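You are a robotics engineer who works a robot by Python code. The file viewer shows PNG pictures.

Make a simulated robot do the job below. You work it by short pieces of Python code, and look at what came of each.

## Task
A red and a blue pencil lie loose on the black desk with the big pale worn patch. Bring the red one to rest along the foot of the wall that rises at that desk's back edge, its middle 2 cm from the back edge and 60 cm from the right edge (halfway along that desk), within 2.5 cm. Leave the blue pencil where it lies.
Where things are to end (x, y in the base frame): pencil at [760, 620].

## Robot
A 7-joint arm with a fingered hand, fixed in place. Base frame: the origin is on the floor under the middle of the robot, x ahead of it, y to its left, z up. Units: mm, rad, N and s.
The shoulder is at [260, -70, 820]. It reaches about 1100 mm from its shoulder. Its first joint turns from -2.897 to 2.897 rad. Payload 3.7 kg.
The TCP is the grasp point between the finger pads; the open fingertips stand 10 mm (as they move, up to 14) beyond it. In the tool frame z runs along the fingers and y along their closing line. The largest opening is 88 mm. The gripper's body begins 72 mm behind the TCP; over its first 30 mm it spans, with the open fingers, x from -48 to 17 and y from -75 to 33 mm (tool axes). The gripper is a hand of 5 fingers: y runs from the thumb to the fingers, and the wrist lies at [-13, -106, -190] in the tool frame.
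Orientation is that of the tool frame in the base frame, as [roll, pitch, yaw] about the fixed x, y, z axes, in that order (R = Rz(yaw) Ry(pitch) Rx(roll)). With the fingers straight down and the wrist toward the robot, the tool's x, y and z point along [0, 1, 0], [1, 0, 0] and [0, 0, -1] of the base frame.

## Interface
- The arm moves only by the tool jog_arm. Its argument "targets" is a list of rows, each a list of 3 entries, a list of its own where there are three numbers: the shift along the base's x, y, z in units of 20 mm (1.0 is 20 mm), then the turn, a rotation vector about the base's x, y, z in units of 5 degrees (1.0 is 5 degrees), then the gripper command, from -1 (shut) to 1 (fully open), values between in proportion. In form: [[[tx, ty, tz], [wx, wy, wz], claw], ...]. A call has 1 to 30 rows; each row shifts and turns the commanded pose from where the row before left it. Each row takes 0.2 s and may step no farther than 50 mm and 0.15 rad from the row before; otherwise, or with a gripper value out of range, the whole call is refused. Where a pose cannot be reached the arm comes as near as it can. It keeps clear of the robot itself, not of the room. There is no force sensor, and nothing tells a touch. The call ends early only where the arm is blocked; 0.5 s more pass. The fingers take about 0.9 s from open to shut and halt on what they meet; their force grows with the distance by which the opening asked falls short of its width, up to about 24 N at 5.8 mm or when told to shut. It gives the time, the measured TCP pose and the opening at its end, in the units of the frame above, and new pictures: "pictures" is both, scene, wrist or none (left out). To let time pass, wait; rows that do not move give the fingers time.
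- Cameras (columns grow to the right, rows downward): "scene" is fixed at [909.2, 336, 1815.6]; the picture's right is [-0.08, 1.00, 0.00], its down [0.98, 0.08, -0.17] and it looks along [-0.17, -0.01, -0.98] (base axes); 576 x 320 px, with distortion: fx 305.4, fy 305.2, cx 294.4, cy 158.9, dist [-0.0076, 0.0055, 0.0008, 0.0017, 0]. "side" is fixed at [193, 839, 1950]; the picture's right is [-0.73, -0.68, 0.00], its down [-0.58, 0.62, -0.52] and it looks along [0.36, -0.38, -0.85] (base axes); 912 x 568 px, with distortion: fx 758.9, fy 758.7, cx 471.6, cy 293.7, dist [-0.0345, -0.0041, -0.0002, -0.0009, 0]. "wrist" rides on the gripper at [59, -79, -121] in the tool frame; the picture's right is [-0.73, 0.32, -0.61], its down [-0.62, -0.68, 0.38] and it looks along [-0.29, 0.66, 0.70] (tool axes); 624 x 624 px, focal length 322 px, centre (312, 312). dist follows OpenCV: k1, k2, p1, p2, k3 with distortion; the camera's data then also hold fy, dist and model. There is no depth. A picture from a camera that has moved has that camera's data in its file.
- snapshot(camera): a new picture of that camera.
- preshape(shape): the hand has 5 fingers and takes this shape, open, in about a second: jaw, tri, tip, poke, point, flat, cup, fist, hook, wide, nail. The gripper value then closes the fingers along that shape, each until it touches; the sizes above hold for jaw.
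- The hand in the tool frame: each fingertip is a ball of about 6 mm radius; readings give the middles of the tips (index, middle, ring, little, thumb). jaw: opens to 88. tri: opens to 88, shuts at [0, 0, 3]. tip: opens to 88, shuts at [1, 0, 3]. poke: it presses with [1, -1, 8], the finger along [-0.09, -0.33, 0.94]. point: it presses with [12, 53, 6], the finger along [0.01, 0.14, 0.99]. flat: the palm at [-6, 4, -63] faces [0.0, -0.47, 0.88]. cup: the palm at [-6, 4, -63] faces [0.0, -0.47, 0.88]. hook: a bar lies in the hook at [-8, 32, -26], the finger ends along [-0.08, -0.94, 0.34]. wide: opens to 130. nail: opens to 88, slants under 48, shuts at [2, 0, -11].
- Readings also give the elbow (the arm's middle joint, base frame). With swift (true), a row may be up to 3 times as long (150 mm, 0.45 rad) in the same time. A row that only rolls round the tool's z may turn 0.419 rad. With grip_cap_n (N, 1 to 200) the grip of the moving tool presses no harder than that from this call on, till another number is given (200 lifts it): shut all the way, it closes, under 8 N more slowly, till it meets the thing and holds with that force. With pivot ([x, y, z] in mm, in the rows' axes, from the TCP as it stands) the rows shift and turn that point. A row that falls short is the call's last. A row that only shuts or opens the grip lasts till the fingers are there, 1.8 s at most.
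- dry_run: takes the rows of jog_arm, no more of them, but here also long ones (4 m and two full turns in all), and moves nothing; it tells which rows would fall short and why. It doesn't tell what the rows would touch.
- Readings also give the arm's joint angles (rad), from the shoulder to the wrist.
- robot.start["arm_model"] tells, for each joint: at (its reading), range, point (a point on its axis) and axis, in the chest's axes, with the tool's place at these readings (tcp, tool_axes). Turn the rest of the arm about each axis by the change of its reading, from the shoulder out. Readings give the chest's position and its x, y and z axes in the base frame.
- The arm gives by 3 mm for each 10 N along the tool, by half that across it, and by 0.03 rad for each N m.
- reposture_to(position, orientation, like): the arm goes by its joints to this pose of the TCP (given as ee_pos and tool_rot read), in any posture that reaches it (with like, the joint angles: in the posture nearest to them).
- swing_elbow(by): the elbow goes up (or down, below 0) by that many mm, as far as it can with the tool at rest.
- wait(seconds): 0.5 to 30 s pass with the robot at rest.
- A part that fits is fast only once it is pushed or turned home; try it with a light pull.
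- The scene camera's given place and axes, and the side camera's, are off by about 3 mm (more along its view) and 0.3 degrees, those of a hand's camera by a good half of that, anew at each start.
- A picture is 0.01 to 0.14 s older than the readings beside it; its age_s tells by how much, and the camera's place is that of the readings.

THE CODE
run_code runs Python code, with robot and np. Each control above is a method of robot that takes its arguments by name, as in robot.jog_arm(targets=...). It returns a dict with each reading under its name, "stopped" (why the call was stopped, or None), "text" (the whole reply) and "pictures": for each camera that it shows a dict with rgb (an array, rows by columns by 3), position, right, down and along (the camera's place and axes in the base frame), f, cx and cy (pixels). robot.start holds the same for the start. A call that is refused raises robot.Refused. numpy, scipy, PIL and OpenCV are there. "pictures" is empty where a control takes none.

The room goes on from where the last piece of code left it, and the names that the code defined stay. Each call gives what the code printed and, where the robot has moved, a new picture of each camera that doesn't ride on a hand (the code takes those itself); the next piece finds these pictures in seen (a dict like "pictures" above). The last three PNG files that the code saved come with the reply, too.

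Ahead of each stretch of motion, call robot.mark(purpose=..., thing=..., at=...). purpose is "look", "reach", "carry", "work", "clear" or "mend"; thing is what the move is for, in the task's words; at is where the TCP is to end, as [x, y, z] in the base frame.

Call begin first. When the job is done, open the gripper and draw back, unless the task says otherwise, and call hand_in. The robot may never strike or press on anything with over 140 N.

Request:
begin()

```text
The code runs in /workdir/runs/start0.
t: 0.0
ee_pos: [590.6, -87.8, 952.8]
tool_rot: [-3.142, 0.0, 1.572]
opening: 87.6
shape: jaw
fingertips: [[4.6, 49.4, 2.5], [-8.6, 49.7, 2.8], [-23.3, 49.6, 0.5], [-35.9, 47.0, -16.0], [0.1, -50.5, 0.8]]
joint angles: [-0.012, -0.476, -0.096, 2.417, 0.017, 0.557, -0.099]
elbow: [82.1, -74.8, 1254.9]
chest position: [260.8, -0.4, 819.8]
chest axes: [[1.0, 0.0004, -0.0007], [-0.0004, 1.0, 0.0003], [0.0007, -0.0003, 1.0]]
at 0 s; pictures: scene, side
```

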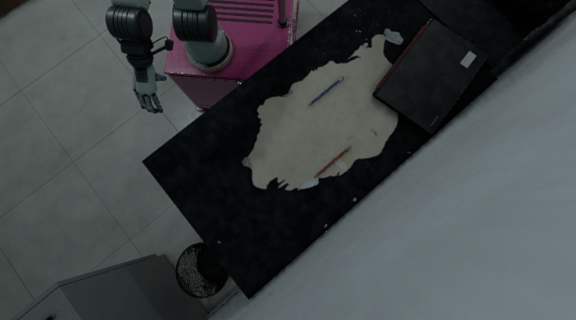

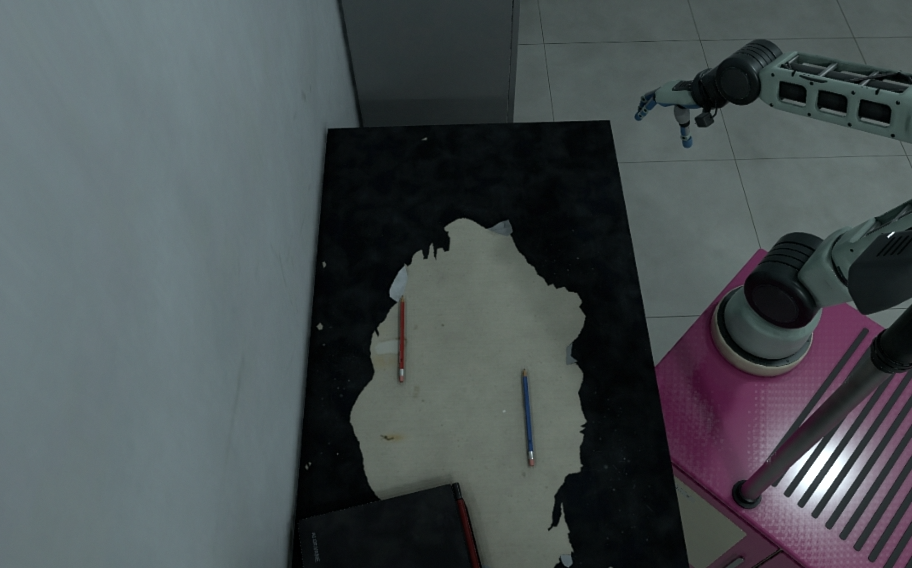

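```python
import numpy as np, cv2
from PIL import Image
print(robot.start.keys())
for k,v in robot.start.items():
    if k not in('pictures','text'): print(k,v)
for k,v in robot.start['pictures'].items():
    print(k,{a:(b if a!='rgb' else b.shape) for a,b in v.items()})
sc=robot.start['pictures']['scene']; sd=robot.start['pictures']['side']
def up(rgb,box,s,gam=0.6):
    x0,y0,x1,y1=box
    im=(255*(rgb[y0:y1,x0:x1]/255.)**gam).astype(np.uint8)
    return Image.fromarray(im).resize(((x1-x0)*s,(y1-y0)*s),Image.BICUBIC)
up(sc['rgb'],(0,0,576,320),3).save('a.png')
up(sd['rgb'],(0,0,912,568),2).save('b.png')
w=robot.snapshot(camera='wrist')
print(w.keys())
w=w['pictures']['wrist']
print({a:(b if a!='rgb' else b.shape) for a,b in w.items()})
Image.fromarray(w['rgb']).save('c.png')
```

```text
dict_keys(['stopped', 'text', 't', 'ee_pos', 'tool_rot', 'opening', 'shape', 'fingertips', 'joint angles', 'elbow', 'chest position', 'chest axes', 'pictures', 'arm_model'])
stopped None
t 0.0
ee_pos [590.6, -87.8, 952.8]
tool_rot [-3.142, 0.0, 1.572]
opening 87.6
shape jaw
fingertips [[4.6, 49.4, 2.5], [-8.6, 49.7, 2.8], [-23.3, 49.6, 0.5], [-35.9, 47.0, -16.0], [0.1, -50.5, 0.8]]
joint angles [-0.012, -0.476, -0.096, 2.417, 0.017, 0.557, -0.099]
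elbow [82.1, -74.8, 1254.9]
chest position [260.8, -0.4, 819.8]
chest axes [[1.0, 0.0004, -0.0007], [-0.0004, 1.0, 0.0003], [0.0007, -0.0003, 1.0]]
arm_model {'at': [-0.01152, -0.4763, -0.09512, 2.41641, 0.01763, 0.55589, -0.10001], 'range': [[-2.86234, 2.86234], [-1.46608, 2.05949], [-2.56563, 2.56563], [0.03491, 2.56563], [-2.86234, 2.86234], [-2.00713, 2.00713], [-3.00197, 3.00197]], 'point': [[-0.4, -69.8, -159.5], [-0.5, -69.7, 0.5], [-64.8, -70.4, 124.8], [-177.6, -75.6, 434.0], [-39.4, -85.3, 425.1], [222.4, -100.0, 323.4], [264.5, -100.0, 267.5]], 'axis': [[0.0007, -0.0003, -1.0], [-0.0116, 0.9999, -0.0004], [-0.4591, -0.005, 0.8884], [0.0729, 0.9964, 0.0433], [0.9308, -0.0524, -0.3617], [0.0792, 0.9951, 0.0598], [0.6024, 0.0, -0.7982]], 'slides': [False, False, False, False, False, False, False], 'tcp': [328.4, -87.5, 133.6], 'tool_axes': [[-0.0005, 1.0, -0.0003], [1.0, 0.0005, 0.0007], [0.0007, -0.0003, -1.0]]}
scene {'position': array([ 909.2,  336. , 1815.6]), 'right': array([-0.0797,  0.9968,  0.    ]), 'down': array([ 0.9816,  0.0785, -0.1743]), 'along': array([-0.1738, -0.0139, -0.9847]), 'f': 305.4, 'cx': 294.4, 'cy': 158.9, 'fy': 305.2, 'dist': array([-0.0076,  0.0055,  0.0008,  0.0017,  0.    ]), 'model': 'radial', 'age_s': 0.082, 'rgb': (320, 576, 3)}
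wrist {'position': array([ 510.3,  -28.7, 1073.8]), 'right': array([ 0.3232, -0.7261,  0.6068]), 'down': array([-0.6812, -0.6237, -0.3834]), 'along': array([ 0.657 , -0.2895, -0.6962]), 'f': 322.4, 'cx': 312.0, 'cy': 312.0, 'age_s': 0.028, 'rgb': (624, 624, 3)}
side {'position': array([ 193.,  839., 1950.]), 'right': array([-0.7315, -0.6818,  0.    ]), 'down': array([-0.582 ,  0.6243, -0.5211]), 'along': array([ 0.3553, -0.3812, -0.8535]), 'f': 758.9, 'cx': 471.6, 'cy': 293.7, 'fy': 758.7, 'dist': array([-0.0345, -0.0041, -0.0002, -0.0009,  0.    ]), 'model': 'radial', 'age_s': 0.07, 'rgb': (568, 912, 3)}
dict_keys(['stopped', 'text', 'taken', 'pictures'])
{'position': array([ 510.3,  -28.7, 1073.8]), 'right': array([ 0.3232, -0.7261,  0.6068]), 'down': array([-0.6812, -0.6237, -0.3834]), 'along': array([ 0.657 , -0.2895, -0.6962]), 'f': 322.4, 'cx': 312.0, 'cy': 312.0, 'age_s': 0.028, 'rgb': (624, 624, 3)}
at 0 s; pictures: a.png, b.png, c.png
```

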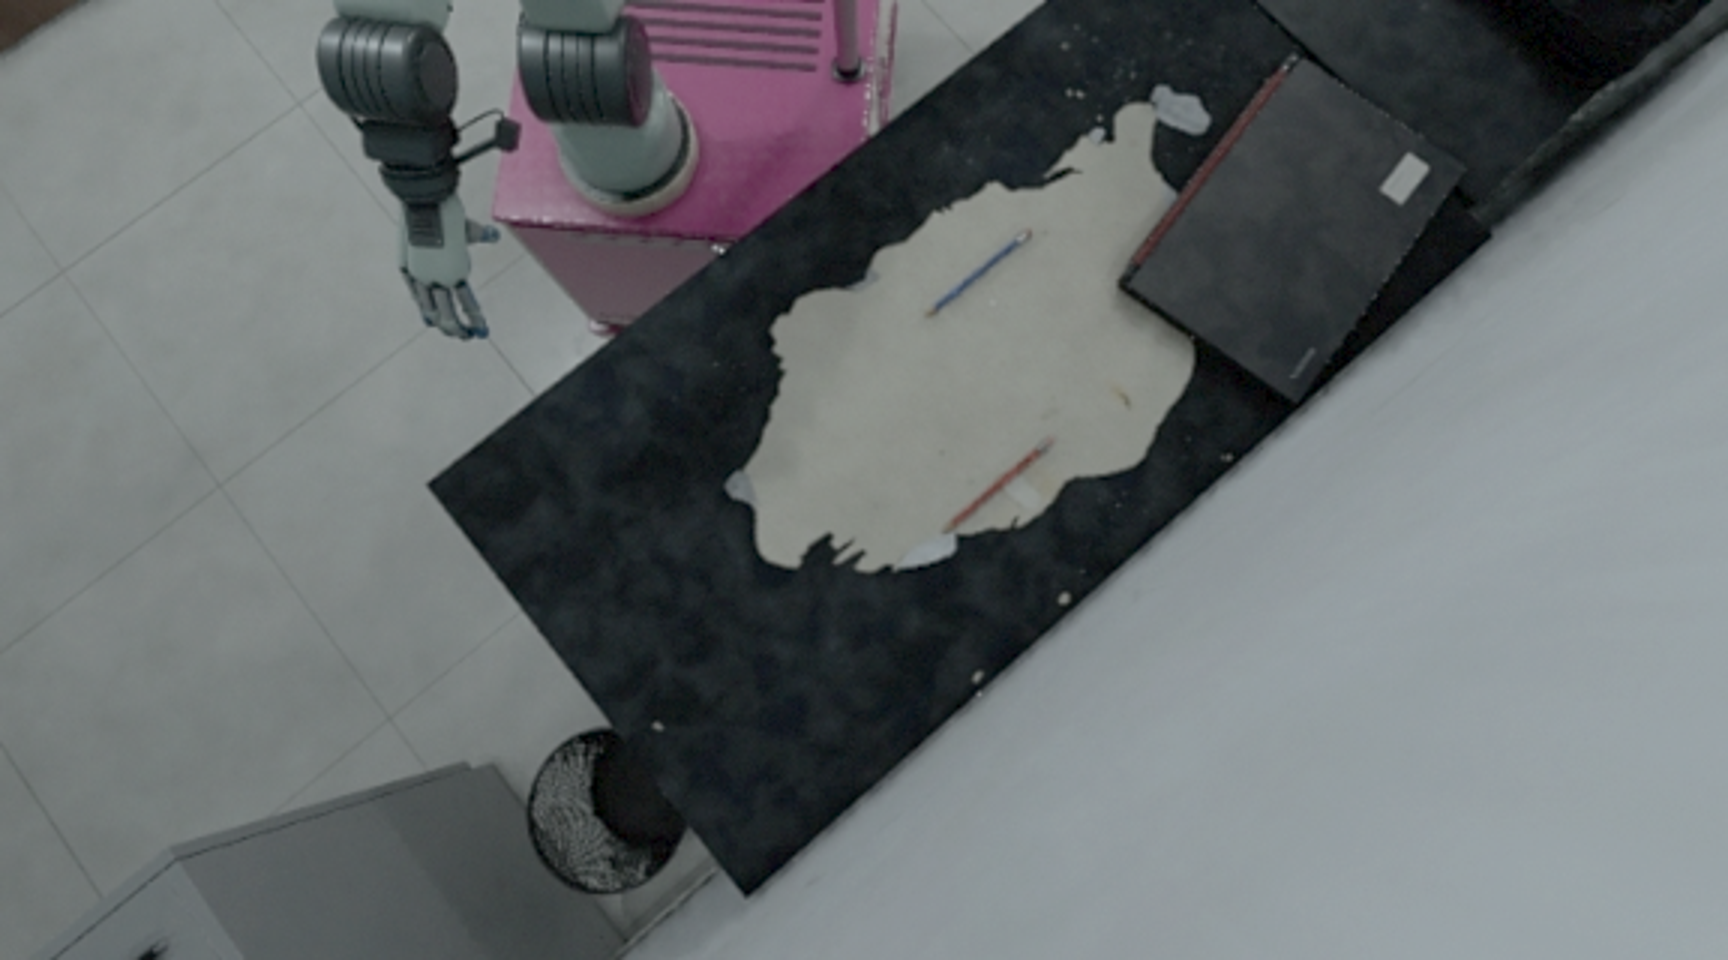

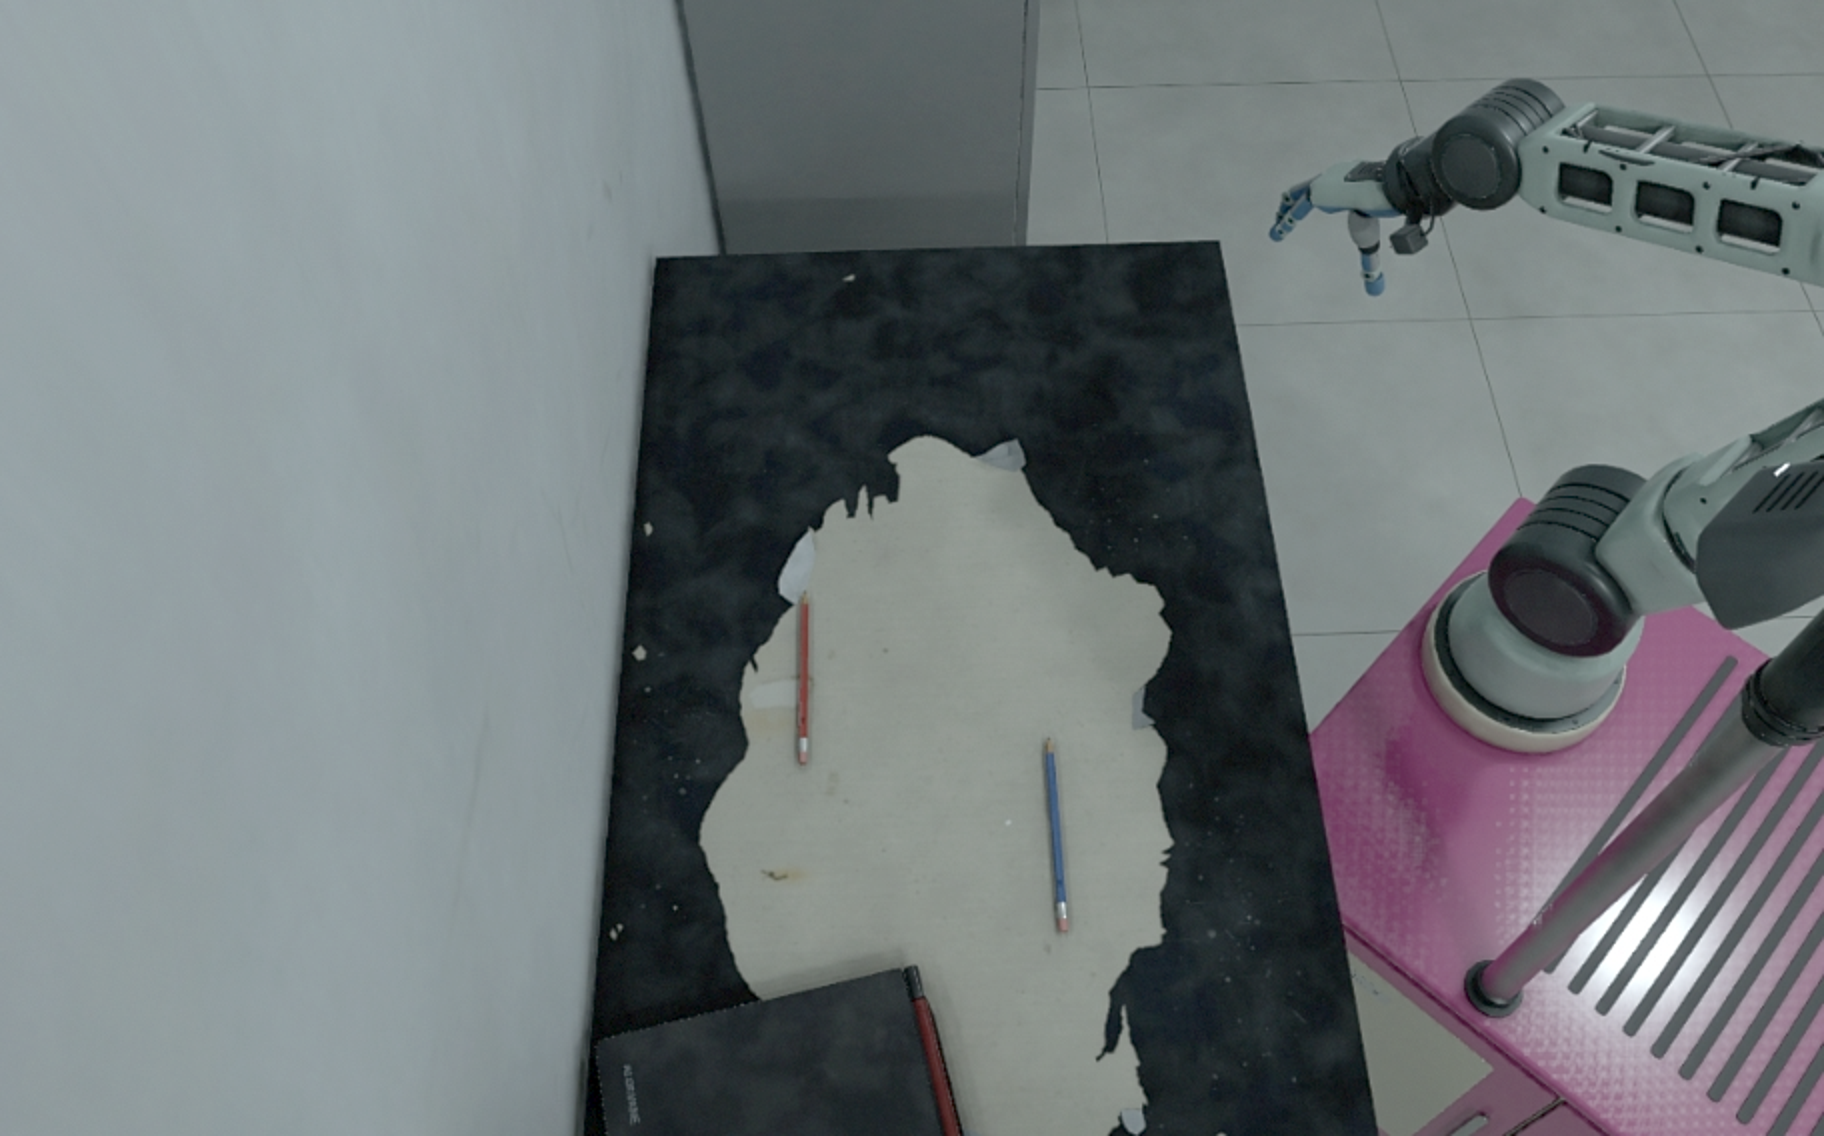

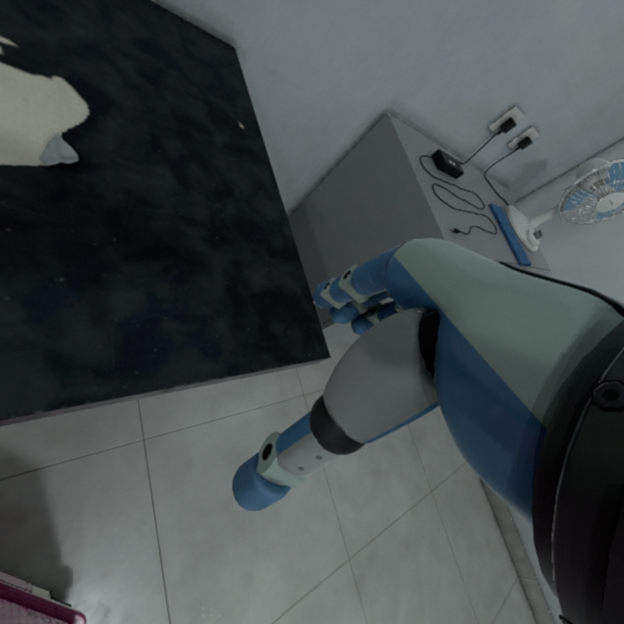

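```python
def ray(c,u,v):
    K=np.array([[c['f'],0,c['cx']],[0,c.get('fy',c['f']),c['cy']],[0,0,1.]])
    d=c.get('dist',np.zeros(5))
    p=cv2.undistortPoints(np.array([[[u,v]]],float),K,np.array(d,float))[0,0]
    r=p[0]*np.array(c['right'])+p[1]*np.array(c['down'])+np.array(c['along'])
    return np.array(c['position'],float), r/np.linalg.norm(r)
def proj(c,P):
    P=np.atleast_2d(np.array(P,float))-c['position']
    Q=np.stack([P@c['right'],P@c['down'],P@c['along']],1)
    K=np.array([[c['f'],0,c['cx']],[0,c.get('fy',c['f']),c['cy']],[0,0,1.]])
    d=np.array(c.get('dist',np.zeros(5)),float)
    return cv2.projectPoints(Q,np.zeros(3),np.zeros(3),K,d)[0][:,0]
def onz(c,u,v,z):
    o,r=ray(c,u,v); return o+r*(z-o[2])/r[2]
def tri(obs):
    A=np.zeros((3,3));b=np.zeros(3);R=[]
    for c,u,v in obs:
        o,r=ray(c,u,v);M=np.eye(3)-np.outer(r,r);A+=M;b+=M@o;R.append((o,M))
    P=np.linalg.solve(A,b)
    return P,[round(float(np.linalg.norm(M@(P-o))),1) for o,M in R]
np.set_printoptions(precision=1,suppress=True)
w0=w
f3=lambda x,y:((x+.5)/3-.5,(y+.5)/3-.5)
f2=lambda x,y:((x+.5)/2-.5,(y+.5)/2-.5)
pts={'front right corner':((428,485),(1219,241),(330,356)),
 'back right corner':((748,896),(656,258),(235,48)),
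 'chip':((657,726),(849,278),(240,125)),
 'chip2':((977,677),(648,528),None),
 'chip3':((1064,598),(640,653),None),
 'chip4':((1227,457),(616,932),None),
 'redtip':((946,531),(806,592),None),
 'rederaser':((1052,440),(803,764),None),
 'bluetip':((928,317),(1048,738),None),
 'blueer':((1030,232),(1064,932),None),
 'stain':((1124,398),(775,875),None)}
for k,(a,b,c) in pts.items():
    obs=[(sc,*f3(*a)),(sd,*f2(*b))]
    print(k,*tri(obs), (tri(obs+[(w0,*c)]) if c else ''))
up(sc['rgb'],(295,125,385,215),10).save('a.png')
up(sd['rgb'],(290,270,450,480),6).save('b.png')
```

```text
front right corner [ 772.6 -216.   754.3] [1.3, 1.3] (array([ 772.5, -216.2,  753. ]), [0.9, 1.8, 1.1])
back right corner [1196.4  210.7  753.4] [1.5, 1.5] (array([1196.4,  210.5,  754.7]), [1.4, 2.0, 1.4])
chip [1026.    89.8  752.4] [1.7, 1.7] (array([1024.4,   92.1,  755.2]), [3.0, 1.0, 2.2])
chip2 [942.8 445.1 750.2] [0.9, 0.9] 
chip3 [845.7 539.7 749.8] [1.0, 1.0] 
chip4 [663.8 725.2 748.3] [0.8, 0.8] 
redtip [779.  396.9 758.3] [0.8, 0.8] 
rederaser [659.8 516.5 749.6] [0.2, 0.2] 
bluetip [519.9 357.1 756.4] [1.3, 1.3] 
blueer [396.9 476.4 748.5] [0.2, 0.2] 
stain [602.8 601.5 750.5] [2.3, 2.3]
at 0 s; pictures: a.png, b.png
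```

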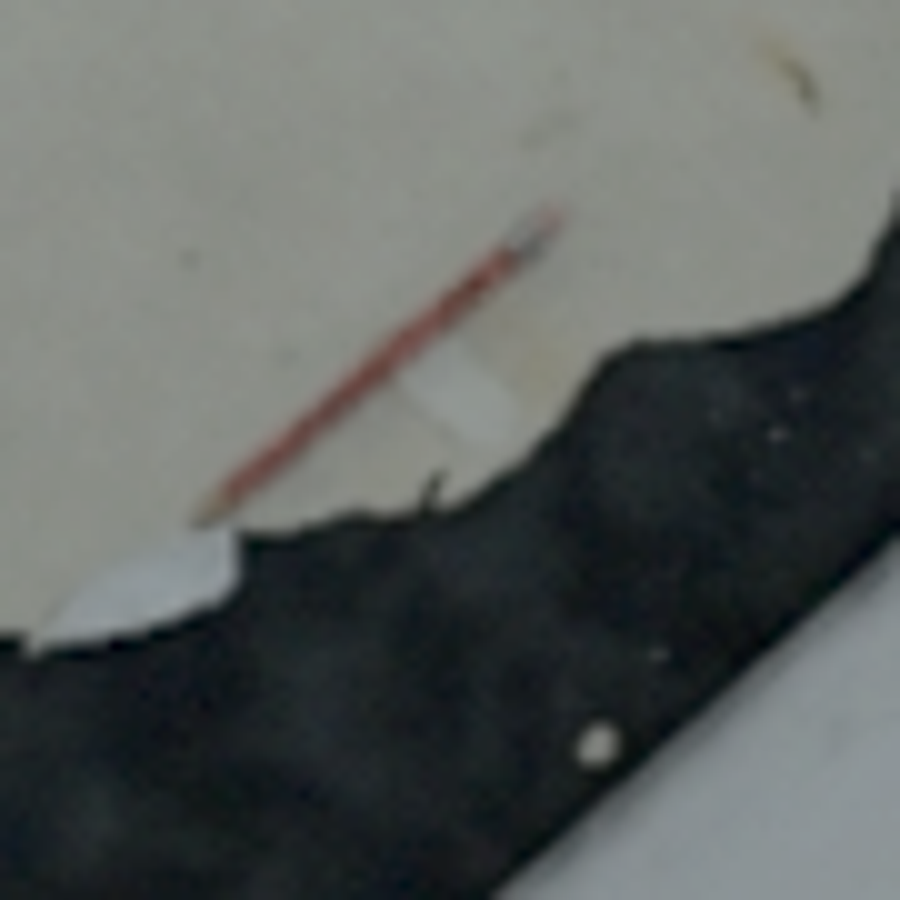

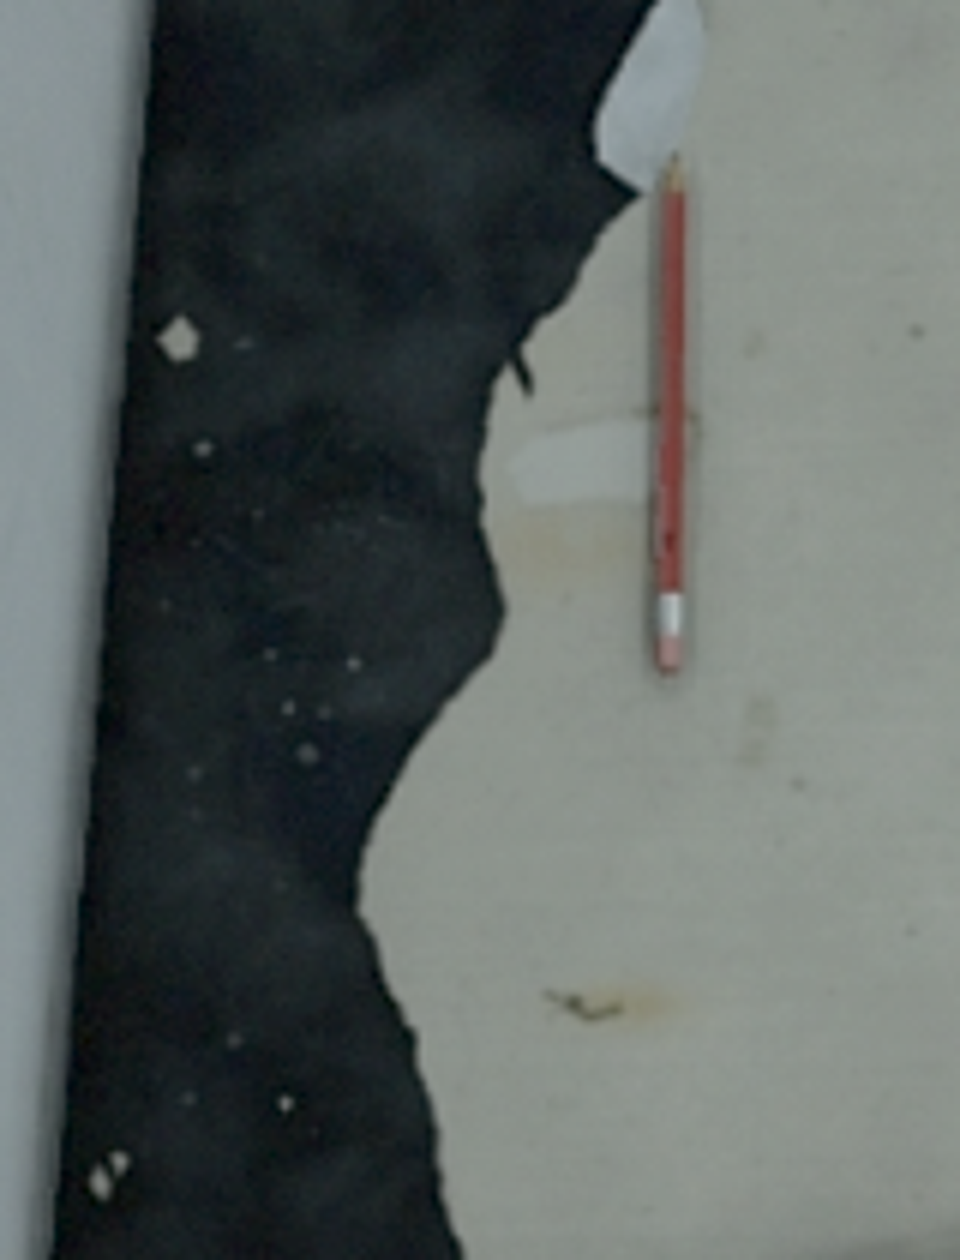

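```python
n=np.array([1,1,0])/np.sqrt(2); t=np.array([-1,1,0])/np.sqrt(2); ez=np.array([0,0,1.])
ntz=lambda P:np.array([P@n,P@t,P[2]])
print('goal',ntz(np.array([760,620,750.])))
# back edge in side picture
g=sd['rgb'].astype(float).mean(2)
for v in range(140,510,40):
    row=g[v-1:v+2,280:345].mean(0); d=np.diff(row); i=np.argmin(d)
    wts=-d[i-1:i+2]; u=280+.5+np.sum(wts*np.arange(i-1,i+2))/wts.sum()
    print('side',v,round(u,1),ntz(onz(sd,u,v,751)))
g=sc['rgb'].astype(float).mean(2)
for u in range(260,490,30):
    v0=int(298-(u-249)*0.89); col=g[v0-8:v0+8,u]; d=np.diff(col); i=np.argmax(d)
    wts=d[max(i-1,0):i+2]; v=v0-8+.5+np.sum(wts*np.arange(max(i-1,0),i+2))/wts.sum()
    print('scene',u,round(v,1),ntz(onz(sc,u,v,751)))
print('laptop corner',ntz(tri([(sc,*f3(1296,402)),(sd,*f2(597,1040))])[0]))
up(sc['rgb'],(180,260,280,320),10).save('a.png')
up(w0['rgb'],(200,20,624,330),3).save('b.png')
up(sd['rgb'],(300,0,400,160),7).save('c.png')
def rows(dp,dw,g,N): return [[list(np.array(dp)/N/20),list(np.array(dw)/N/5),g]]*N
r=robot.dry_run(targets=[[[ (719.5-590.6)/20,(457+87.8)/20,(830-952.8)/20],[0,0,9],-0.6],[[0,0,-4],[0,0,0],-0.6],[[0,0,2],[0,0,0],-0.6],[[2,8.15,0],list(t*-5),-0.6],[[0,0,-2],[0,0,0],-0.6]])
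print(r['text'])
```

```text
goal [975.8 -99.  750. ]
side 140 326.4 [ 997.9 -666.9  751. ]
side 180 322.4 [ 998.8 -557.3  751. ]
side 220 319.4 [ 997.7 -455.4  751. ]
side 260 312.6 [1003.9 -360.6  751. ]
side 300 312.5 [ 997.7 -271.5  751. ]
side 340 309.1 [ 997.5 -188.1  751. ]
side 380 305.6 [ 997.7 -109.7  751. ]
side 420 302.4 [997.4 -35.7 751. ]
side 460 299.4 [996.8  34.2 751. ]
side 500 292.4 [1002.7  100.2  751. ]
scene 260 289.3 [ 995.4 -652.5  751. ]
scene 290 262.6 [ 995.2 -522.6  751. ]
scene 320 235.8 [ 994.8 -388.9  751. ]
scene 350 209.3 [ 995.  -251.9  751. ]
scene 380 182.6 [ 994.6 -110.2  751. ]
scene 410 158.7 [1001.5   28.8  751. ]
scene 440 129.3 [994.2 186.2 751. ]
scene 470 102.4 [993.2 342.4 751. ]
laptop corner [984.5 138.8 776.4]
every row is in reach
fingertips at the last pose, as now bent (base frame): [[786.0, 656.0, 769.0], [797.0, 647.0, 768.0], [806.0, 636.0, 771.0], [809.0, 621.0, 785.0], [726.0, 588.0, 728.0]]
at 0 s; pictures: scene, side, a.png, b.png, c.png
```

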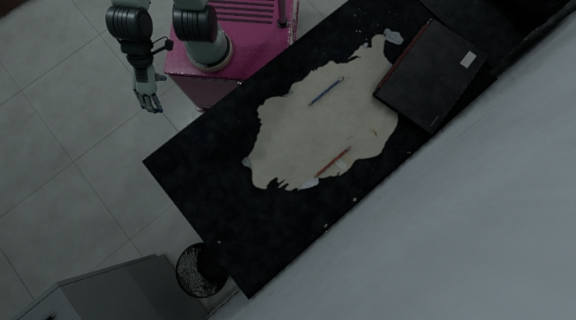

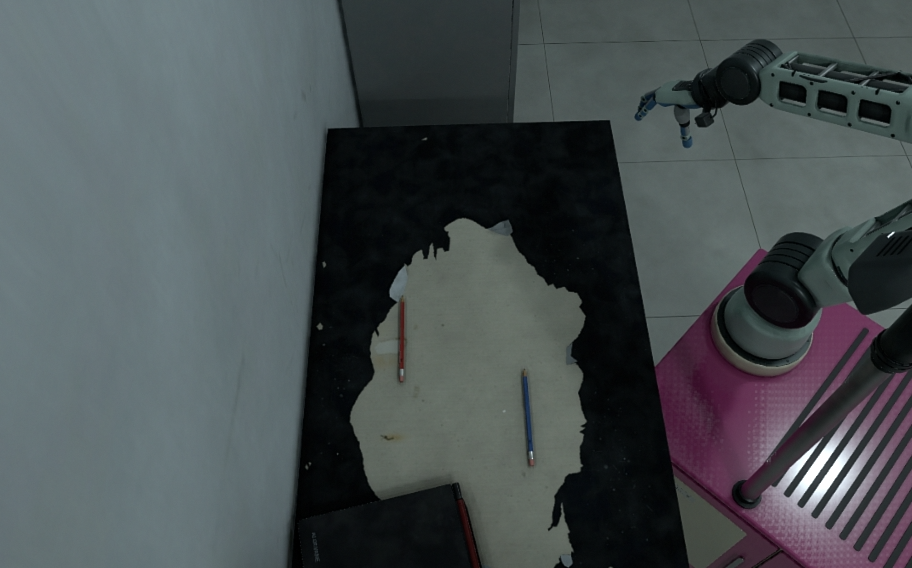

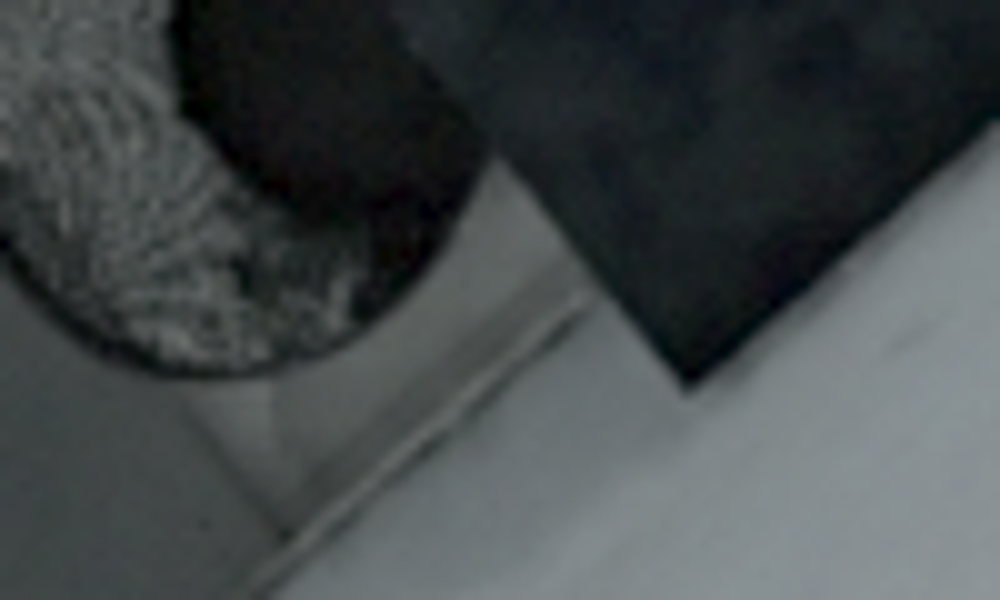

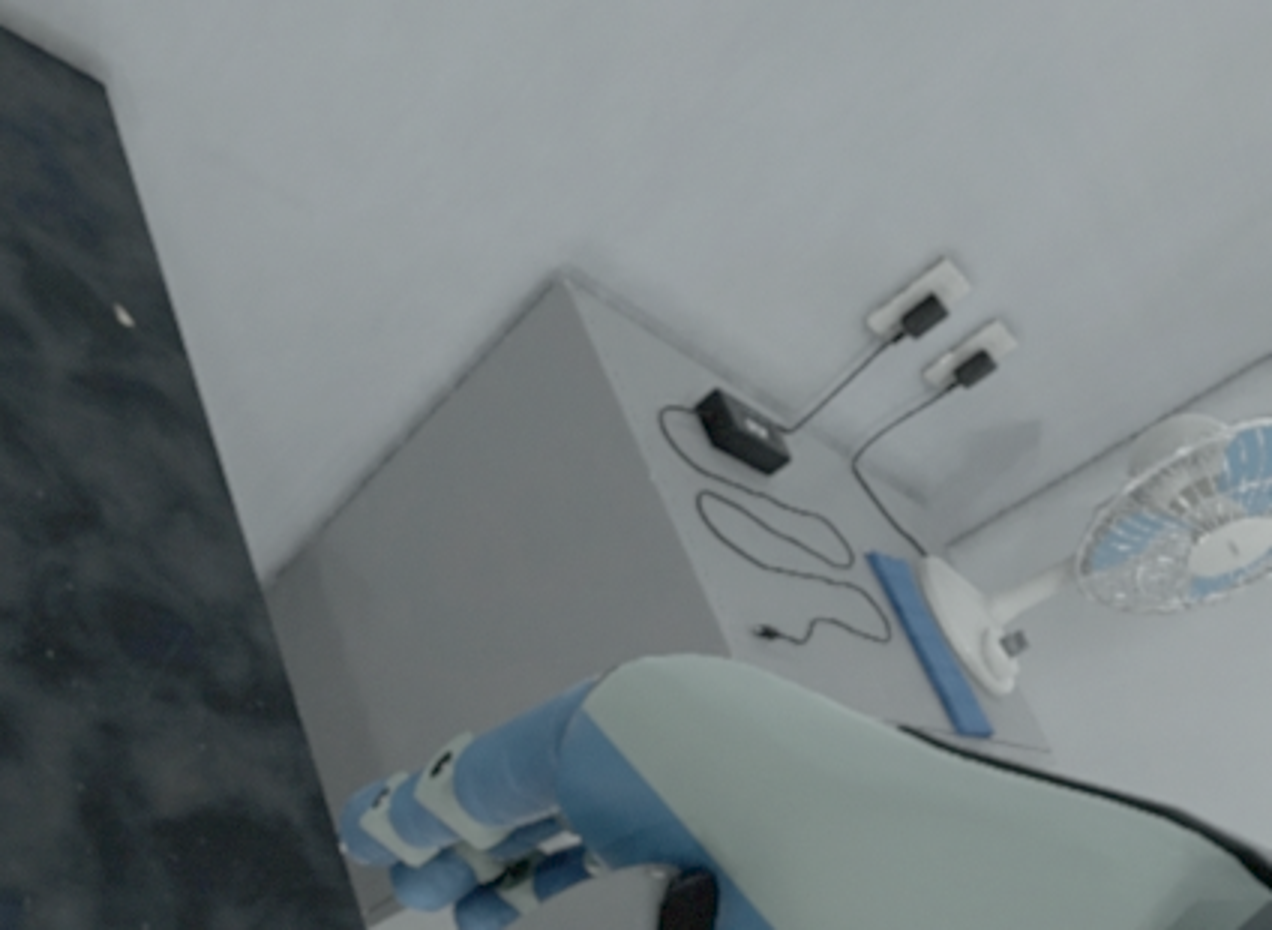

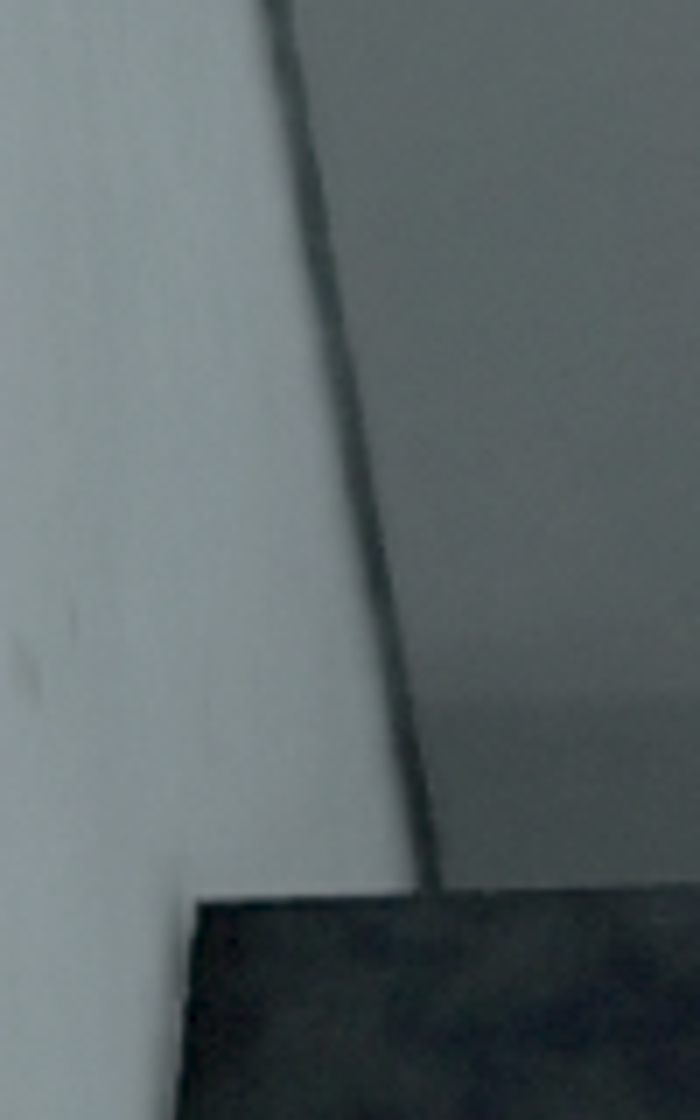

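```python
for z in (0,80,100):
    print(z,'skirt back',ntz(onz(sc,180+44.5-.5,260+44.0-.5,z)),'skirt foot',ntz(onz(sc,180+42-.5,260+38-.5,z)))
robot.mark(purpose='reach',thing='red pencil',at=[719.5,457,750])
r=robot.preshape(shape='nail')
print(r['text'])
s=robot.snapshot(camera='side')['pictures']['side']
up(s['rgb'],(620,50,760,170),8).save('a.png')
w1=robot.snapshot(camera='wrist')['pictures']['wrist']
up(w1['rgb'],(0,0,624,624),2).save('b.png')
```

```text
0 skirt back [ 1004.4 -1027.9     0. ] skirt foot [  970.5 -1019.      0. ]
80 skirt back [  998.9 -1000.4    80. ] skirt foot [ 966.6 -992.    80. ]
100 skirt back [ 997.5 -993.6  100. ] skirt foot [ 965.6 -985.2  100. ]
t: 0.9
ee_pos: [590.1, -88.3, 953.0]
tool_rot: [-3.14, 0.0, 1.572]
opening: 88.1
shape: nail
fingertips: [[0.6, 48.6, 2.2], [-7.3, -3.3, -34.4], [-21.6, -7.2, -42.3], [-31.0, -7.1, -46.8], [0.1, -50.5, 0.8]]
joint angles: [-0.012, -0.476, -0.096, 2.416, 0.017, 0.559, -0.101]
elbow: [82.8, -74.7, 1254.3]
chest position: [260.7, -0.5, 819.8]
chest axes: [[1.0, 0.0, -0.0007], [0.0, 1.0, 0.0003], [0.0007, -0.0003, 1.0]]
at 1 s; pictures: scene, side, a.png, b.png
```

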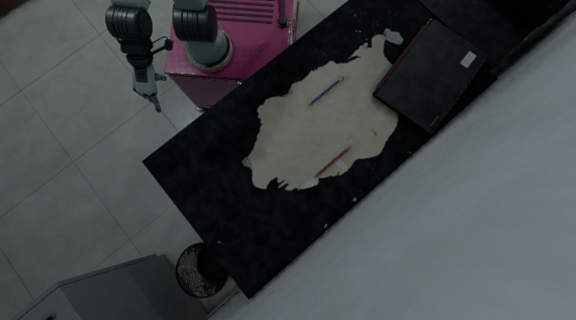

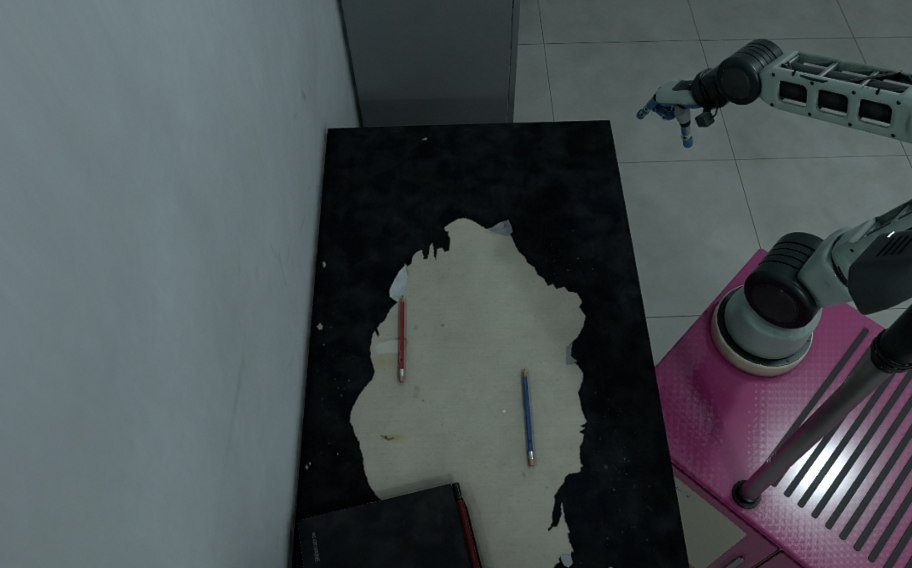

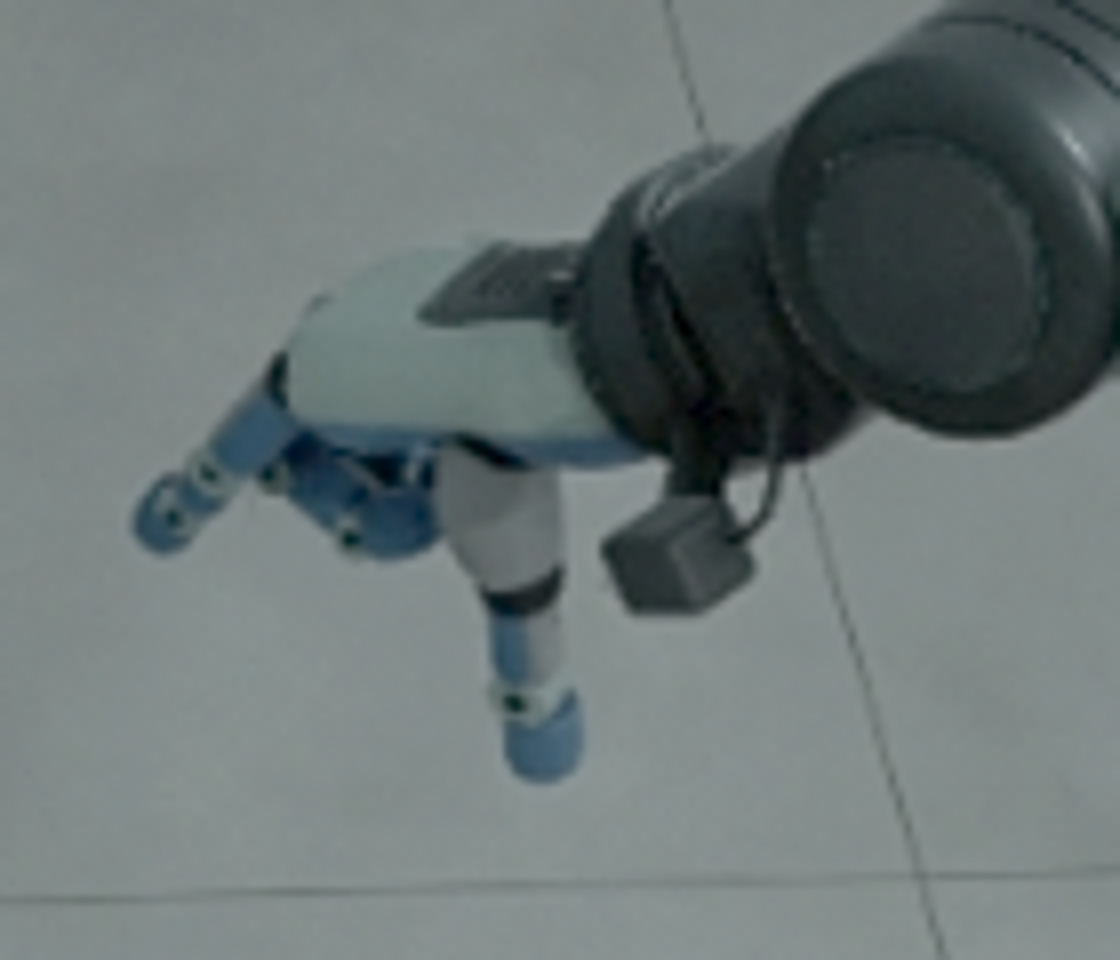

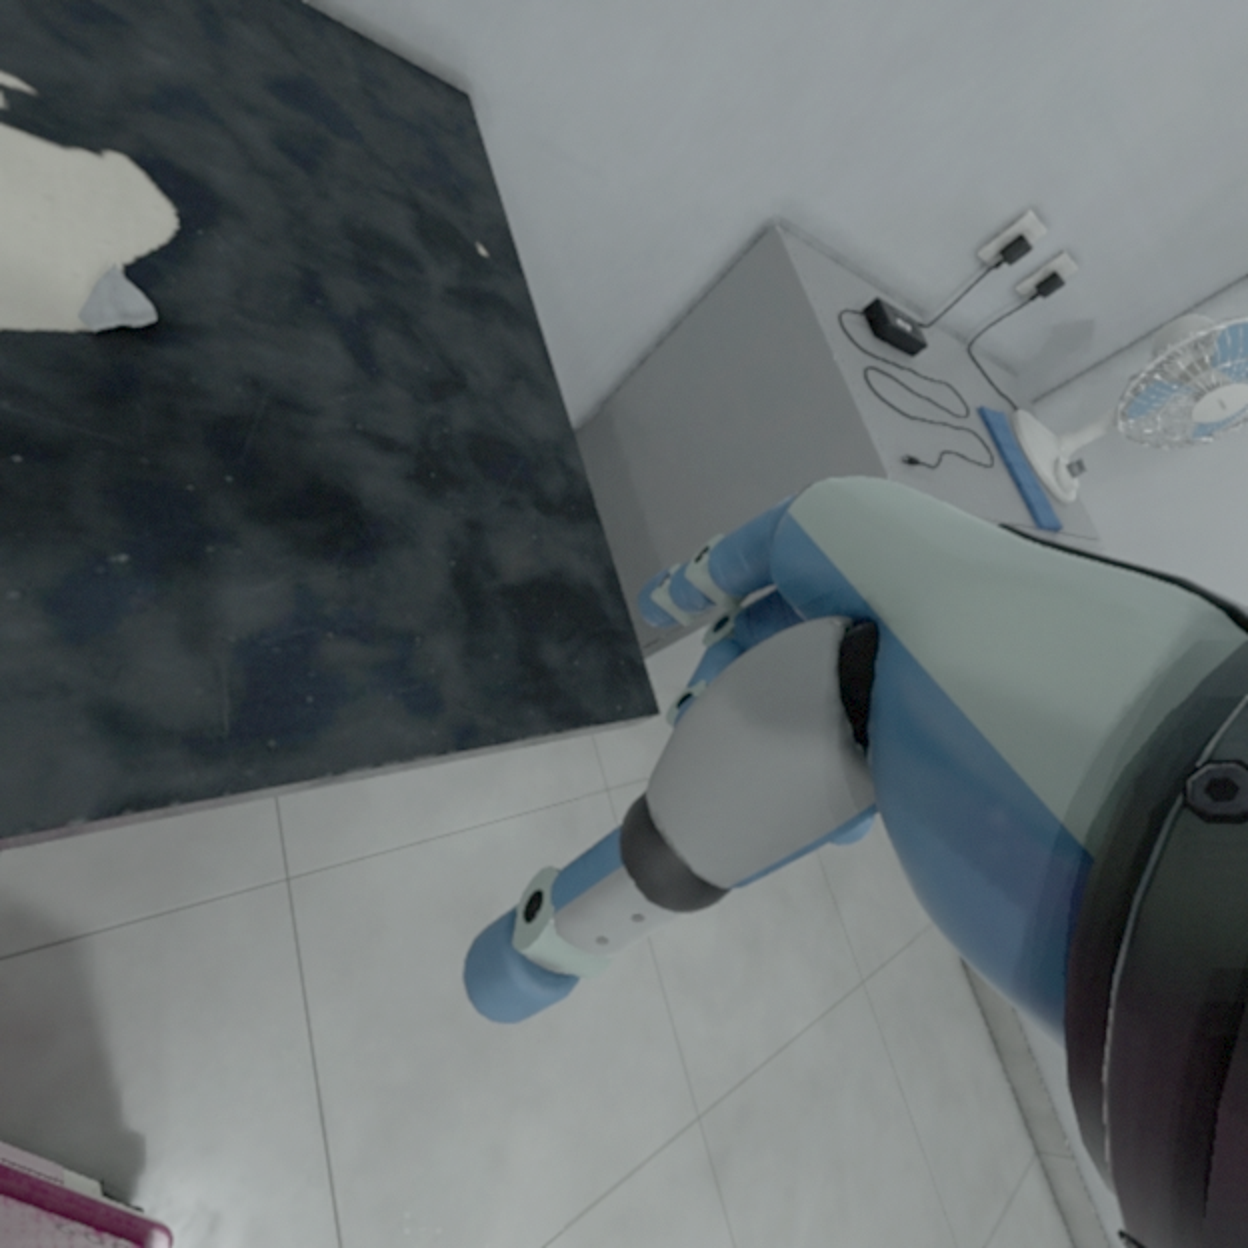

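```python
from scipy.spatial.transform import Rotation as Rot
def Rof(r): return Rot.from_euler('xyz',r['tool_rot'])
def P(nn,tt,z): return nn*n+tt*t+z*ez
def claw(o): return -1+2*o/88.
def Rtool(tilt=0,yaw=0):
    R0=Rot.from_matrix(np.stack([t,n,-ez],1))
    return Rot.from_rotvec(ez*np.radians(yaw))*Rot.from_rotvec(-t*np.radians(tilt))*R0
cmd={'p':np.array([590.4,-88.0,952.9]),'R':Rot.from_euler('xyz',[-np.pi,0,np.pi/2+0.001]),'g':1.0}
def mkrows(poses):
    p,R=cmd['p'],cmd['R'];out=[]
    for q,S,g in poses:
        out.append([[float(a) for a in (q-p)/20],[float(a) for a in np.degrees((S*R.inv()).as_rotvec())/5],float(g)]);p,R=q,S
    return out
def go(poses,**kw):
    global last
    r=robot.jog_arm(targets=mkrows(poses),**kw)
    cmd['p'],cmd['R'],cmd['g']=poses[-1]
    last=r
    print('stopped',r['stopped'],'| t',r['t'],'| ntz',ntz(np.array(r['ee_pos'])),'cmd',ntz(cmd['p']),'| roterr deg',np.degrees((Rof(r)*cmd['R'].inv()).as_rotvec()),'| open',r['opening'])
    print('tips tool',r['fingertips'])
    T=[np.array(r['ee_pos'])+Rof(r).apply(r['fingertips'][i]) for i in (0,4)]
    print('index',ntz(T[0]),'thumb',ntz(T[1]),'joints',r['joint angles'],'elbow',r['elbow'])
    return r
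def ease(N,k=3):
    v=np.array([min(1,(i+1)/(k+1),(N-i)/(k+1)) for i in range(N)]);return np.cumsum(v)/v.sum()
def line(q,S,g,N,k=3):
    p,R,g0=cmd['p'],cmd['R'],cmd['g'];w=(S*R.inv()).as_rotvec()
    return [(p+(q-p)*s,Rot.from_rotvec(w*s)*R,g0+(g-g0)*min(1,s*1.3)) for s in ease(N,k)]
print(Rtool(20).as_matrix().T@np.stack([n,t,ez],1)*100)
poses=line(P(831,-187,805),Rtool(),claw(18),16)
print(robot.dry_run(targets=mkrows(poses))['text'])
robot.mark(purpose='reach',thing='red pencil',at=[719.5,457,750])
r2=go(poses)
w2=robot.snapshot(camera='wrist')['pictures']['wrist']
up(w2['rgb'],(0,0,624,624),2,0.8).save('b.png')
s2=robot.snapshot(camera='side')['pictures']['side']
up(s2['rgb'],(340,250,520,400),6).save('a.png')
```

```text
[[  0.  100.    0. ]
 [ 94.    0.   34.2]
 [ 34.2   0.  -94. ]]
every row is in reach
fingertips at the last pose, as now bent (base frame): [[753.0, 491.0, 803.0], [722.0, 448.0, 840.0], [729.0, 436.0, 847.0], [735.0, 428.0, 852.0], [684.0, 420.0, 804.0]]
stopped None | t 5.2 | ntz [ 829.9 -186.1  805.8] cmd [ 831. -187.  805.] | roterr deg [-0.   0.3 -0. ] | open 17.6
tips tool [[2.5, 15.3, -10.7], [-6.6, -2.9, -40.4], [-20.9, -5.5, -47.3], [-30.7, -6.8, -52.1], [2.4, -15.7, -10.8]]
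index [ 845.2 -183.6  816.5] thumb [ 814.2 -183.7  816.7] joints [-0.356, 0.532, 0.654, 1.789, -0.99, 0.41, 0.878] elbow [501.2, 47.3, 1206.6]
at 5 s; pictures: scene, side, b.png, a.png
```

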